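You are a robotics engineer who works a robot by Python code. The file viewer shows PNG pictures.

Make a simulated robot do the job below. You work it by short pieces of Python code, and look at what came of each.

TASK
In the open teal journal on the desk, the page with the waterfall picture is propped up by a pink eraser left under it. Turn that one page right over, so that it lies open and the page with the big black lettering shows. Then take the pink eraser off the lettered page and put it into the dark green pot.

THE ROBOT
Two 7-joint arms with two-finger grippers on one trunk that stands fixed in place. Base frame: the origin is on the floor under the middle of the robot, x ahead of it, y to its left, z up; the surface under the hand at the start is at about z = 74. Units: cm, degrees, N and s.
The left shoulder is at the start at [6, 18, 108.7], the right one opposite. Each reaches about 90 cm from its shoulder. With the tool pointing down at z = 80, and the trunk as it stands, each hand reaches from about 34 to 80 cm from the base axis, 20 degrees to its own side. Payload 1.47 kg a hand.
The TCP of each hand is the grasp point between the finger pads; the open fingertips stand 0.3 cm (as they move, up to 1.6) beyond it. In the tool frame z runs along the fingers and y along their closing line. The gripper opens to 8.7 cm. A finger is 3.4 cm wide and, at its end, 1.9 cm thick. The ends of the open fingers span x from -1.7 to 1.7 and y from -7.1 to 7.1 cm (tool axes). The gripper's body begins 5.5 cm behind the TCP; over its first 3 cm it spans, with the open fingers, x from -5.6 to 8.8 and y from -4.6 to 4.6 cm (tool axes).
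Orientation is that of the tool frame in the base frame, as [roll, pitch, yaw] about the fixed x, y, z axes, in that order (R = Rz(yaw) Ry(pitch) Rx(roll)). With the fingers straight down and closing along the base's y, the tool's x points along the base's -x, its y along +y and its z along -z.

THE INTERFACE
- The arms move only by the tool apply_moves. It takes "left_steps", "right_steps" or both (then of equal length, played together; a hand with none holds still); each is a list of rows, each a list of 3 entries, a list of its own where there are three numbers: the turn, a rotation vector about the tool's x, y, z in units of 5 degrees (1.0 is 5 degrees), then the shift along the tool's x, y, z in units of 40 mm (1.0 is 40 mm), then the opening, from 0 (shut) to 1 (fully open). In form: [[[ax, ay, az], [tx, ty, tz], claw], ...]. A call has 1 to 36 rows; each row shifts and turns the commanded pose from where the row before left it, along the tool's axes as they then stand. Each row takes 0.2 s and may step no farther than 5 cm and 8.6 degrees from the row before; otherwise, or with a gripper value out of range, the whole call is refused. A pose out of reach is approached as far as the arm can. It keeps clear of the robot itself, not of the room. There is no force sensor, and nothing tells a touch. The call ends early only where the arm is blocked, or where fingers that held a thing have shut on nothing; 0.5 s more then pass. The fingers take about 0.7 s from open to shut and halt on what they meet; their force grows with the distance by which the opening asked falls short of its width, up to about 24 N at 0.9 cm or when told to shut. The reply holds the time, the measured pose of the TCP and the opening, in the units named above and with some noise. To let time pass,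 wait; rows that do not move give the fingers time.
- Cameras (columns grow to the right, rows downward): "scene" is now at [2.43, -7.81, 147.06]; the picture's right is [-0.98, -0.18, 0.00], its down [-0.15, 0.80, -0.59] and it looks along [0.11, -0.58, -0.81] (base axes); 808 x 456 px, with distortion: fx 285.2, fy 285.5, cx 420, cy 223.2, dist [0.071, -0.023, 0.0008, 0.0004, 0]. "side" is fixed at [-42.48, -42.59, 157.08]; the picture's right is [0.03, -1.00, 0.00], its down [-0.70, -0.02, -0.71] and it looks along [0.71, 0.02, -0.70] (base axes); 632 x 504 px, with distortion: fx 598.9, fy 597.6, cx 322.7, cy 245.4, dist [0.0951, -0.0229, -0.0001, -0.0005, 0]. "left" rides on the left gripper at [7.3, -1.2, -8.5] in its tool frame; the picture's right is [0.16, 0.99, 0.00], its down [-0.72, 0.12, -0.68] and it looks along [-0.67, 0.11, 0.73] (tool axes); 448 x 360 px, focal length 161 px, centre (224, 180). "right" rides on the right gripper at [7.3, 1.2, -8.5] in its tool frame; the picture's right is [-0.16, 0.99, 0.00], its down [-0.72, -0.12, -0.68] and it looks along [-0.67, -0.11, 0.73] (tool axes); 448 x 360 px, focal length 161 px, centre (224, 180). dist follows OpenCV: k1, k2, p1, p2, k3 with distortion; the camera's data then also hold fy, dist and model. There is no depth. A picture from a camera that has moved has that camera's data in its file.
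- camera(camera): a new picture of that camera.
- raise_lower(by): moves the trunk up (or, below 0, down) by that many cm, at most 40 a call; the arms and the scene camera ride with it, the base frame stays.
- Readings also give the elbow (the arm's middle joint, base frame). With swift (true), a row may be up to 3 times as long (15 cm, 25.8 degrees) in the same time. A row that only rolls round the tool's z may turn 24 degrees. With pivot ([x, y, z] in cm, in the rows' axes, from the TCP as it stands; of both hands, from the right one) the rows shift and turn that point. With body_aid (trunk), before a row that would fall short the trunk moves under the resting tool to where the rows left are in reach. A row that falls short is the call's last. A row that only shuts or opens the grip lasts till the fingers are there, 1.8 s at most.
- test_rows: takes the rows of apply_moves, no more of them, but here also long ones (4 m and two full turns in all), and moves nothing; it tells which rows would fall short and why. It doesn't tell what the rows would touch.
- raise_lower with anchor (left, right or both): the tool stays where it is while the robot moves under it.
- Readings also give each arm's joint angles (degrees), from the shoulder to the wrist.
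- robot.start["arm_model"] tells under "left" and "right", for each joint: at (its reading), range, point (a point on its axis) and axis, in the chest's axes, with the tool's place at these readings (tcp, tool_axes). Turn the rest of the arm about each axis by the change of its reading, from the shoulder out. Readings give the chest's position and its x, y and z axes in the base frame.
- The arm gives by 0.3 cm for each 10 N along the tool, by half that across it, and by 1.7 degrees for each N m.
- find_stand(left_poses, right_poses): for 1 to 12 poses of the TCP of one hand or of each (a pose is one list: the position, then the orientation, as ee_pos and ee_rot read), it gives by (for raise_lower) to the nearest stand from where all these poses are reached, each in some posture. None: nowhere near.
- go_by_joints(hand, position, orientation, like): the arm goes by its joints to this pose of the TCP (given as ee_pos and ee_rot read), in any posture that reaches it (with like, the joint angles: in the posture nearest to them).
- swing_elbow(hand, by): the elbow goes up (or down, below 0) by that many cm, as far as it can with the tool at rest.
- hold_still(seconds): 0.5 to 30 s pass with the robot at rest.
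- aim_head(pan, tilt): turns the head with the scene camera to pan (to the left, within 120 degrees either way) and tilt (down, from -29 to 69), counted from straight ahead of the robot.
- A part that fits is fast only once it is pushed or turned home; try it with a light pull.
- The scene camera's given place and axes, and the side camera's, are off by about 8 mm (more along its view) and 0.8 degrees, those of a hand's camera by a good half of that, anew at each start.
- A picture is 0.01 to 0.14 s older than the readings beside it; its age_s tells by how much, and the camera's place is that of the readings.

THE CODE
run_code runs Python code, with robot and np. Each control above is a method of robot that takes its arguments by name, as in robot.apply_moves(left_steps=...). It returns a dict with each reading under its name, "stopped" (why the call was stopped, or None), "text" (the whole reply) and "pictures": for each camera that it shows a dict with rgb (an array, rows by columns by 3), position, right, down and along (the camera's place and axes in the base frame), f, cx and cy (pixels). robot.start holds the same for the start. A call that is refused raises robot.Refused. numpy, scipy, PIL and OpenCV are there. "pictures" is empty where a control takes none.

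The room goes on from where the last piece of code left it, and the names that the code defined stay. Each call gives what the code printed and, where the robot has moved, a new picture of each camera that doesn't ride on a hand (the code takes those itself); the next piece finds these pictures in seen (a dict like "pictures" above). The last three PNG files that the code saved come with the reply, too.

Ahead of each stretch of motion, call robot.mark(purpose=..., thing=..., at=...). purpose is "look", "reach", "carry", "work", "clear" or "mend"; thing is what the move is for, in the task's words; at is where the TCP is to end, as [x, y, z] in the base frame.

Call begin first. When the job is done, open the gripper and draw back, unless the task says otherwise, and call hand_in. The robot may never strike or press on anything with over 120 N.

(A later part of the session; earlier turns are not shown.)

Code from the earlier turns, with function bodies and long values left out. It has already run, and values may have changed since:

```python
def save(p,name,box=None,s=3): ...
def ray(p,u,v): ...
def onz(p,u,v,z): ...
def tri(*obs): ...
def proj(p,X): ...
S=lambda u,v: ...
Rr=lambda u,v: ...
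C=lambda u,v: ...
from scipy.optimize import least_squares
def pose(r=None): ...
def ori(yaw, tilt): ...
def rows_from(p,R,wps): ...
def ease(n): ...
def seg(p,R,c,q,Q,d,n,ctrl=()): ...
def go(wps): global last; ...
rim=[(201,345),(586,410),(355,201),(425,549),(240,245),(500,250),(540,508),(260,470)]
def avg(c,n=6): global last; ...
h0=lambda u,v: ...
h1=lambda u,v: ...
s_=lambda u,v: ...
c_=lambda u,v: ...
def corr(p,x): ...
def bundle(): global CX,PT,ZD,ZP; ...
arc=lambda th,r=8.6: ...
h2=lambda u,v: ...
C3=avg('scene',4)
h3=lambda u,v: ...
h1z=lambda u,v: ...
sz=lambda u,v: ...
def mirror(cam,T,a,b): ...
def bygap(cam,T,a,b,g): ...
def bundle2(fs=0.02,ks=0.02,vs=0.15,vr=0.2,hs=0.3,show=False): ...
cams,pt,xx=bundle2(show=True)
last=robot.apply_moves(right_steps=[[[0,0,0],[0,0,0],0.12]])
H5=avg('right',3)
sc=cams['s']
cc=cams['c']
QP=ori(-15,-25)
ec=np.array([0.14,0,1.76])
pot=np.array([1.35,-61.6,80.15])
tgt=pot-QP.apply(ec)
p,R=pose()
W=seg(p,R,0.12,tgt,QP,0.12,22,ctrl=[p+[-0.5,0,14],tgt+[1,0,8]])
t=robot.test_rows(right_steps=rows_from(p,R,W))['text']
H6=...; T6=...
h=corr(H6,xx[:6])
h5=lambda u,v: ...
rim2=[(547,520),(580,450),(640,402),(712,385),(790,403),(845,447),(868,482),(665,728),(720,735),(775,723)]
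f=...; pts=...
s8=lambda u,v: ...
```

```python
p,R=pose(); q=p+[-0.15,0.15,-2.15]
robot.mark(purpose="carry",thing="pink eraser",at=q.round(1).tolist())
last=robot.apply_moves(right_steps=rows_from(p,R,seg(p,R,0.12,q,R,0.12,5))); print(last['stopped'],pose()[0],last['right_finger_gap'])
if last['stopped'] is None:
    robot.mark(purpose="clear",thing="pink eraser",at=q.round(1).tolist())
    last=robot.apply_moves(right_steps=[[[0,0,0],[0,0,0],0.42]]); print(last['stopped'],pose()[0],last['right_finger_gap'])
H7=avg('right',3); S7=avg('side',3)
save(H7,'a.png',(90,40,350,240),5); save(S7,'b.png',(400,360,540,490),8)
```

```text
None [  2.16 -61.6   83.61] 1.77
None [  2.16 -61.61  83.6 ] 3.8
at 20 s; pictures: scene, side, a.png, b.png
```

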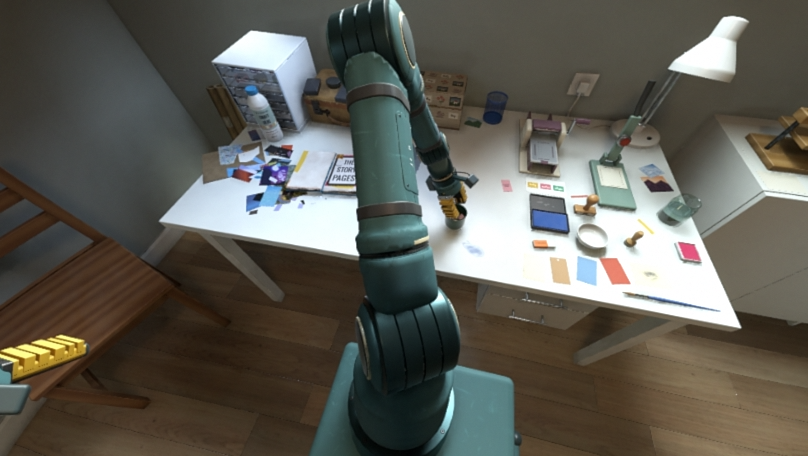

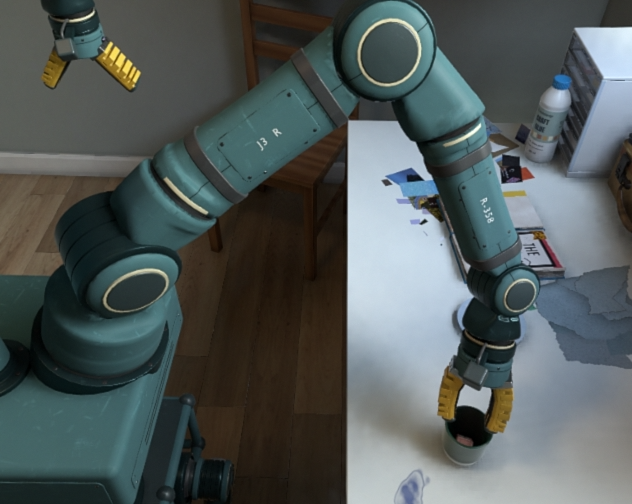

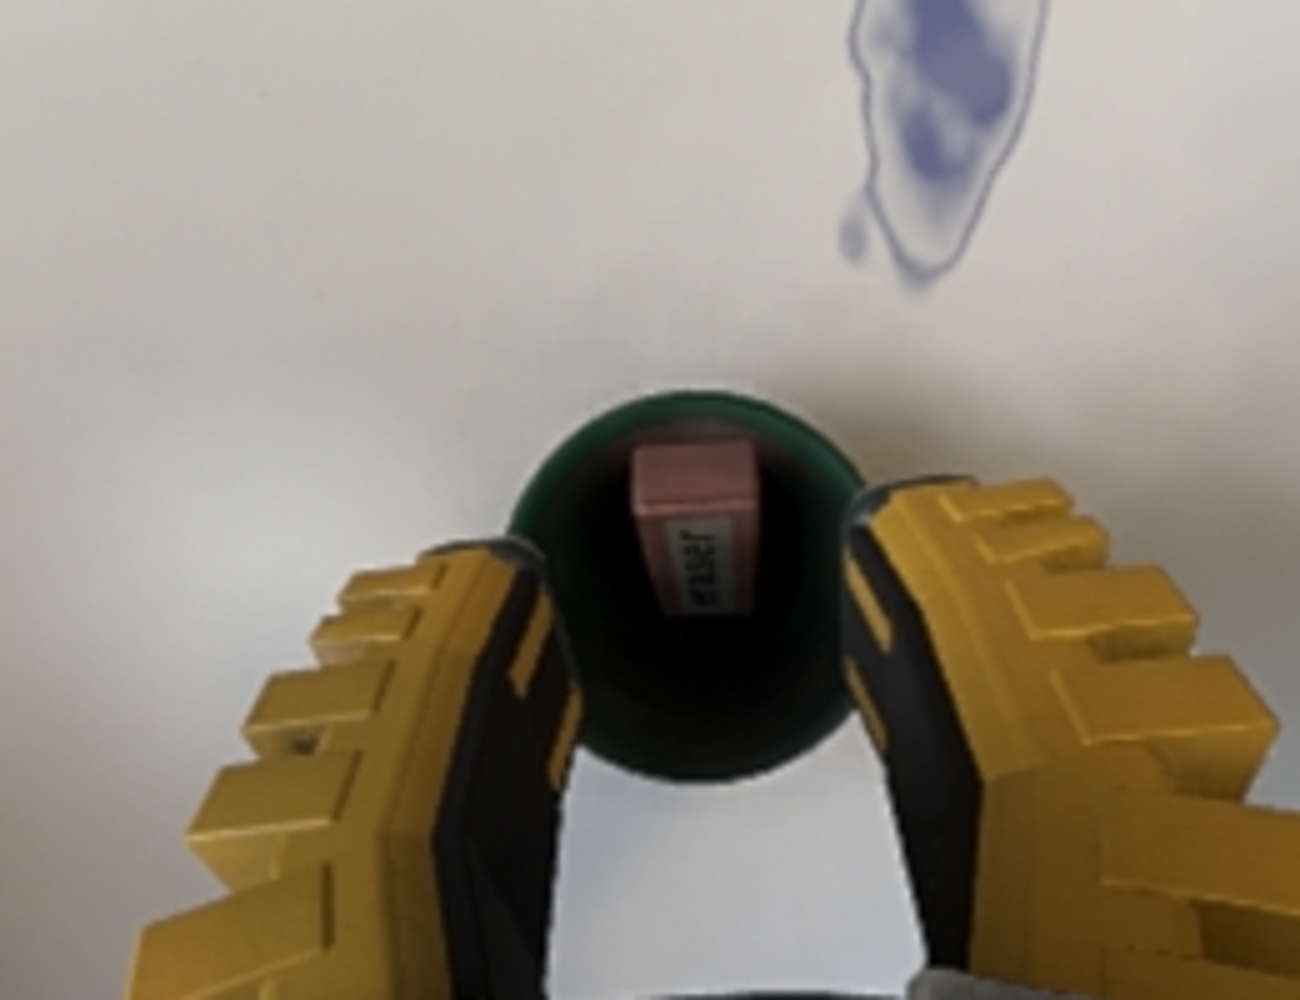

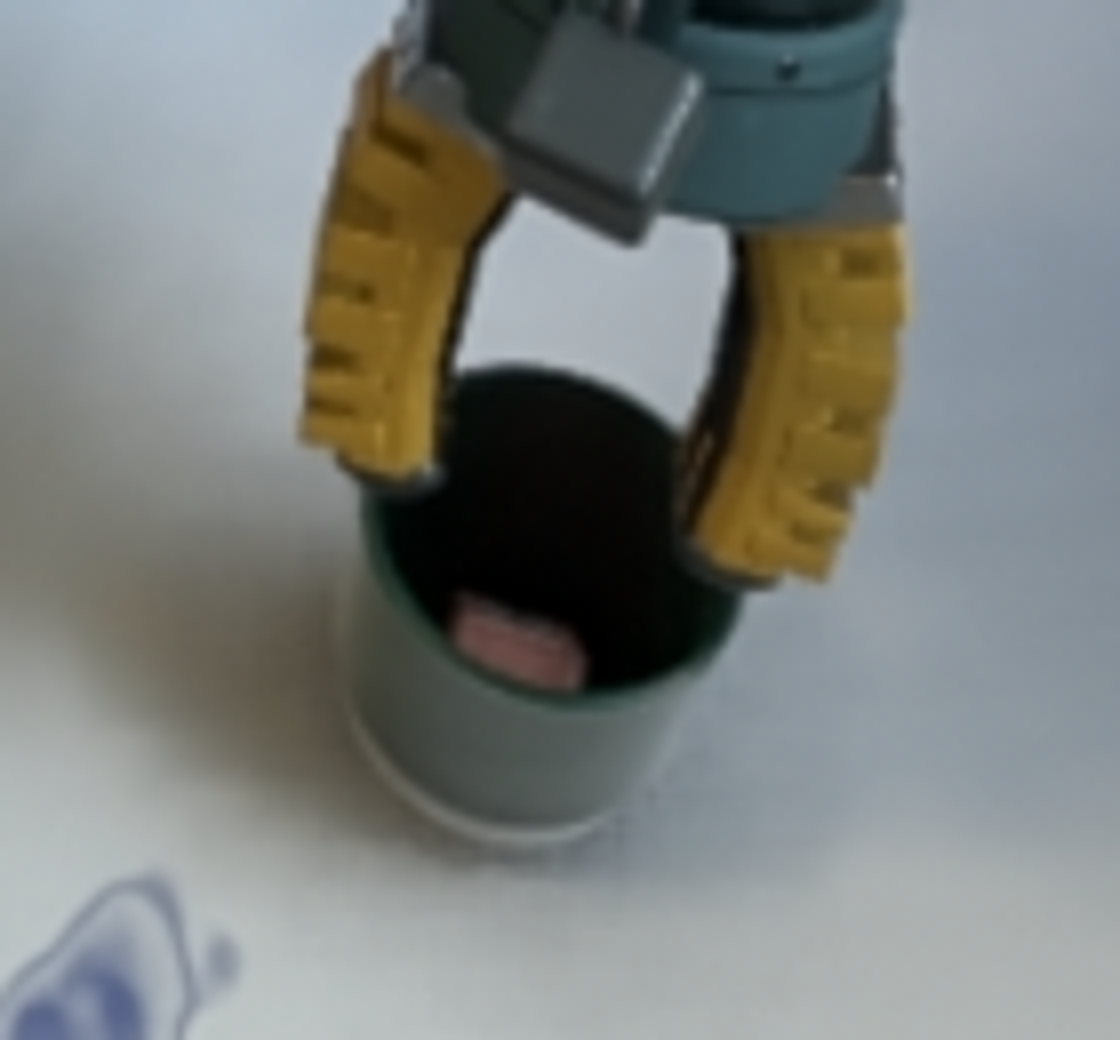

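```python
p,R=pose(); q=np.array([6,-57,100.])
robot.mark(purpose="clear",thing="dark green pot",at=q.tolist())
go(seg(p,R,0.42,q,ori(-15,-10),1,10,ctrl=[p+[1,0,9]]))
S8=avg('side',3); C8=avg('scene',3); H8=avg('right',3)
save(S8,'a.png',(380,140,632,490),4); save(C8,'b.png',(230,120,490,250),5); save(H8,'c.png',None,3)
```

```text
clock: 22.5
left_ee_pos: [46.63, -2.48, 106.74]
left_ee_rot: [180.0, 0.0, 179.9]
left_finger_gap: 8.67
left_joint angles: [-31.8, 29.0, 0.1, 105.3, -20.1, 58.3, 44.5]
left_elbow: [24.03, 17.85, 140.52]
right_ee_pos: [5.91, -57.03, 99.82]
right_ee_rot: [179.8, -10.2, 165.0]
right_finger_gap: 8.56
right_joint angles: [50.1, -1.1, -34.1, 120.5, -17.1, 45.4, -57.2]
right_elbow: [6.01, -33.45, 141.88]
right joints allow a turn about the tool's z of: [230.0, -110.0]
trunk travel left (down, up): [-8.6, 14.4]
chest position: [3.06, -0.01, 108.63]
chest axes: [[1.0, 0.0, 0.0], [0.0, 1.0, -0.0001], [0.0, 0.0001, 1.0]]
head pan, tilt: [-79.6, 53.9]
at 23 s; pictures: scene, side, a.png, b.png, c.png
```

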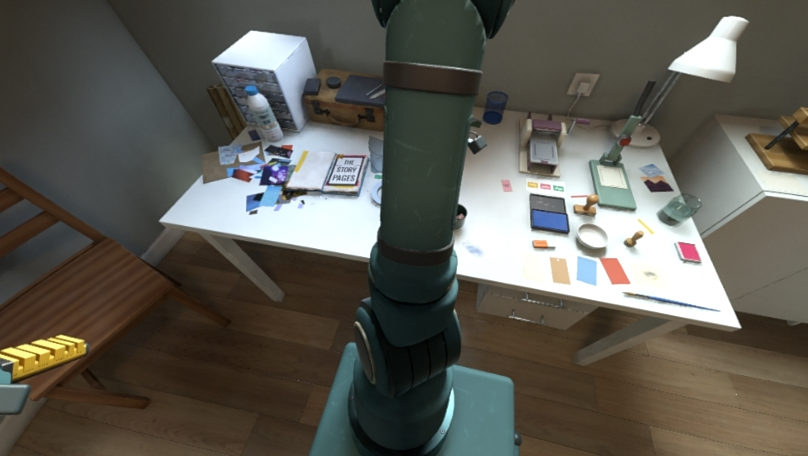

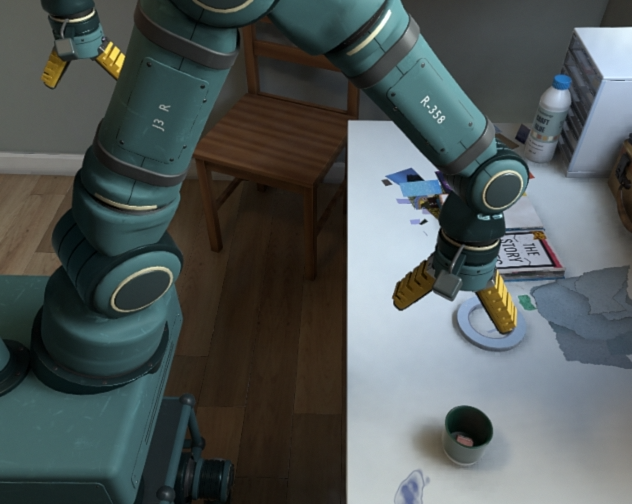

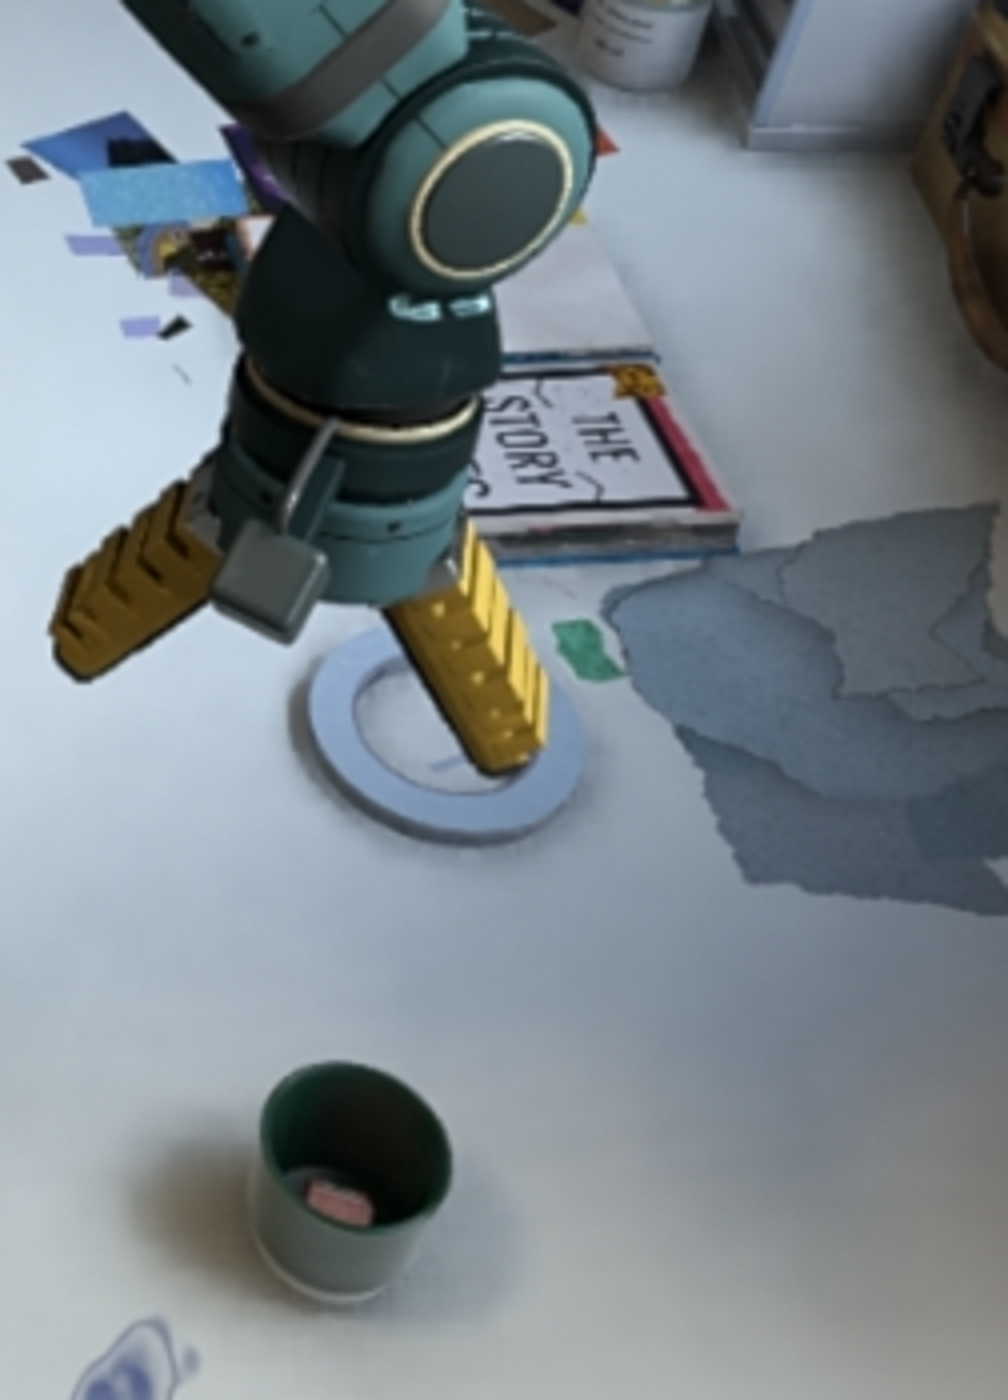

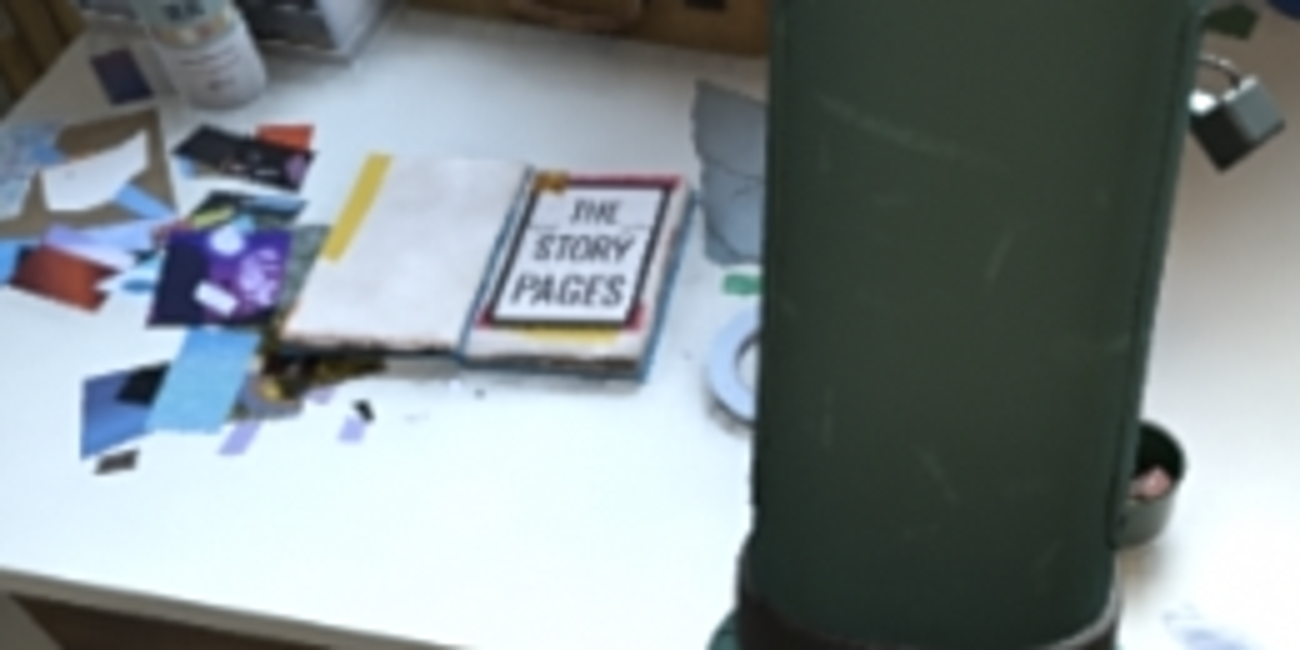

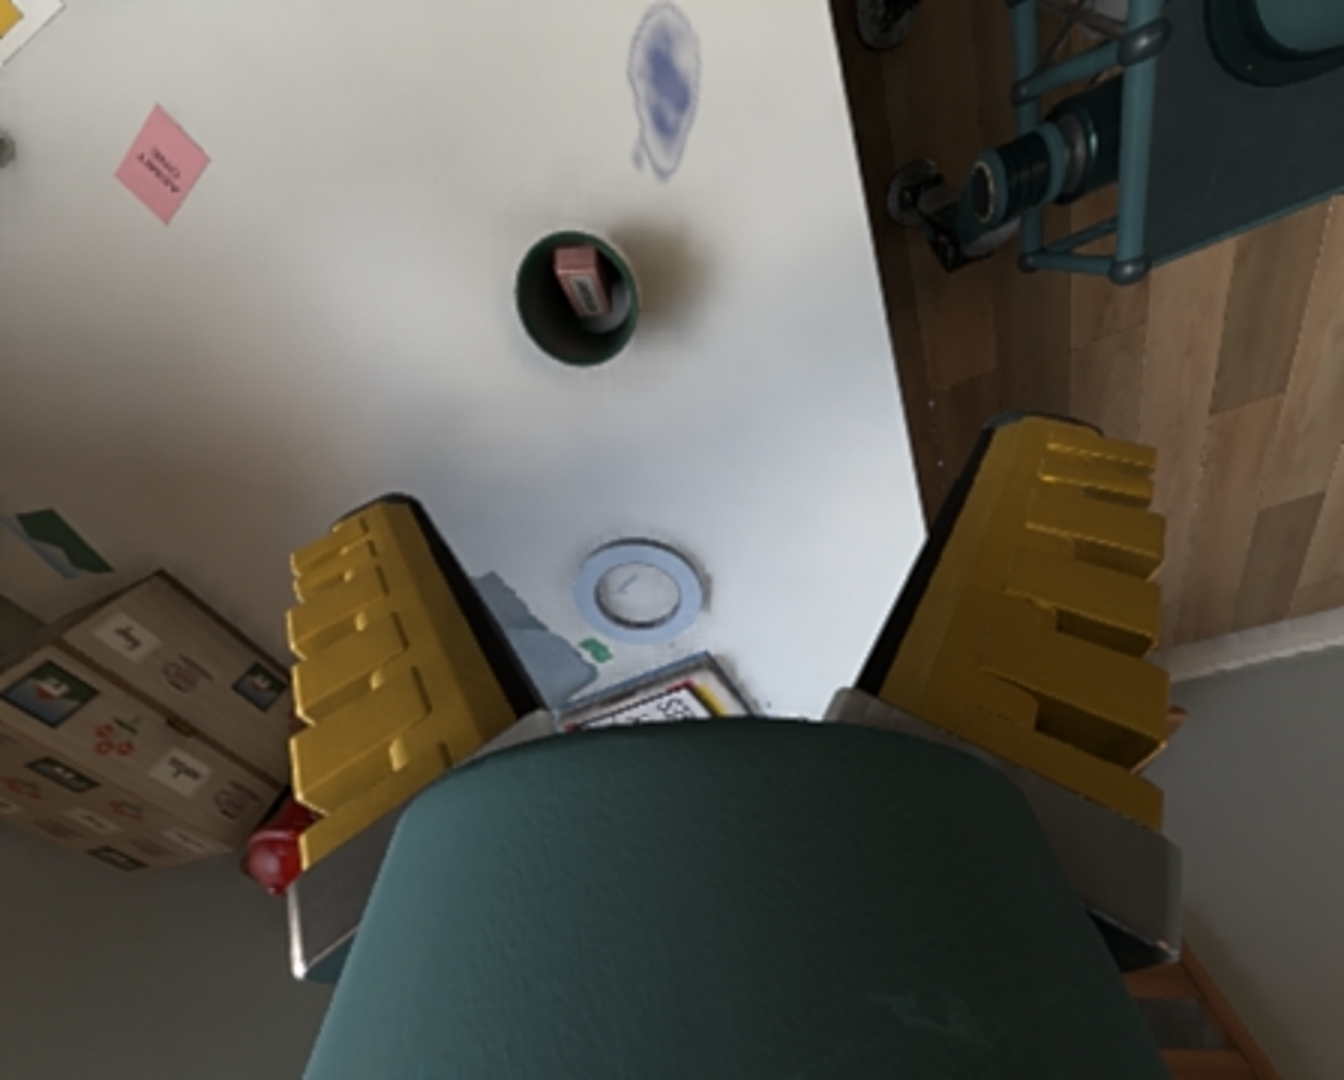

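Request:
hand_in()

```text
Handed in.
```

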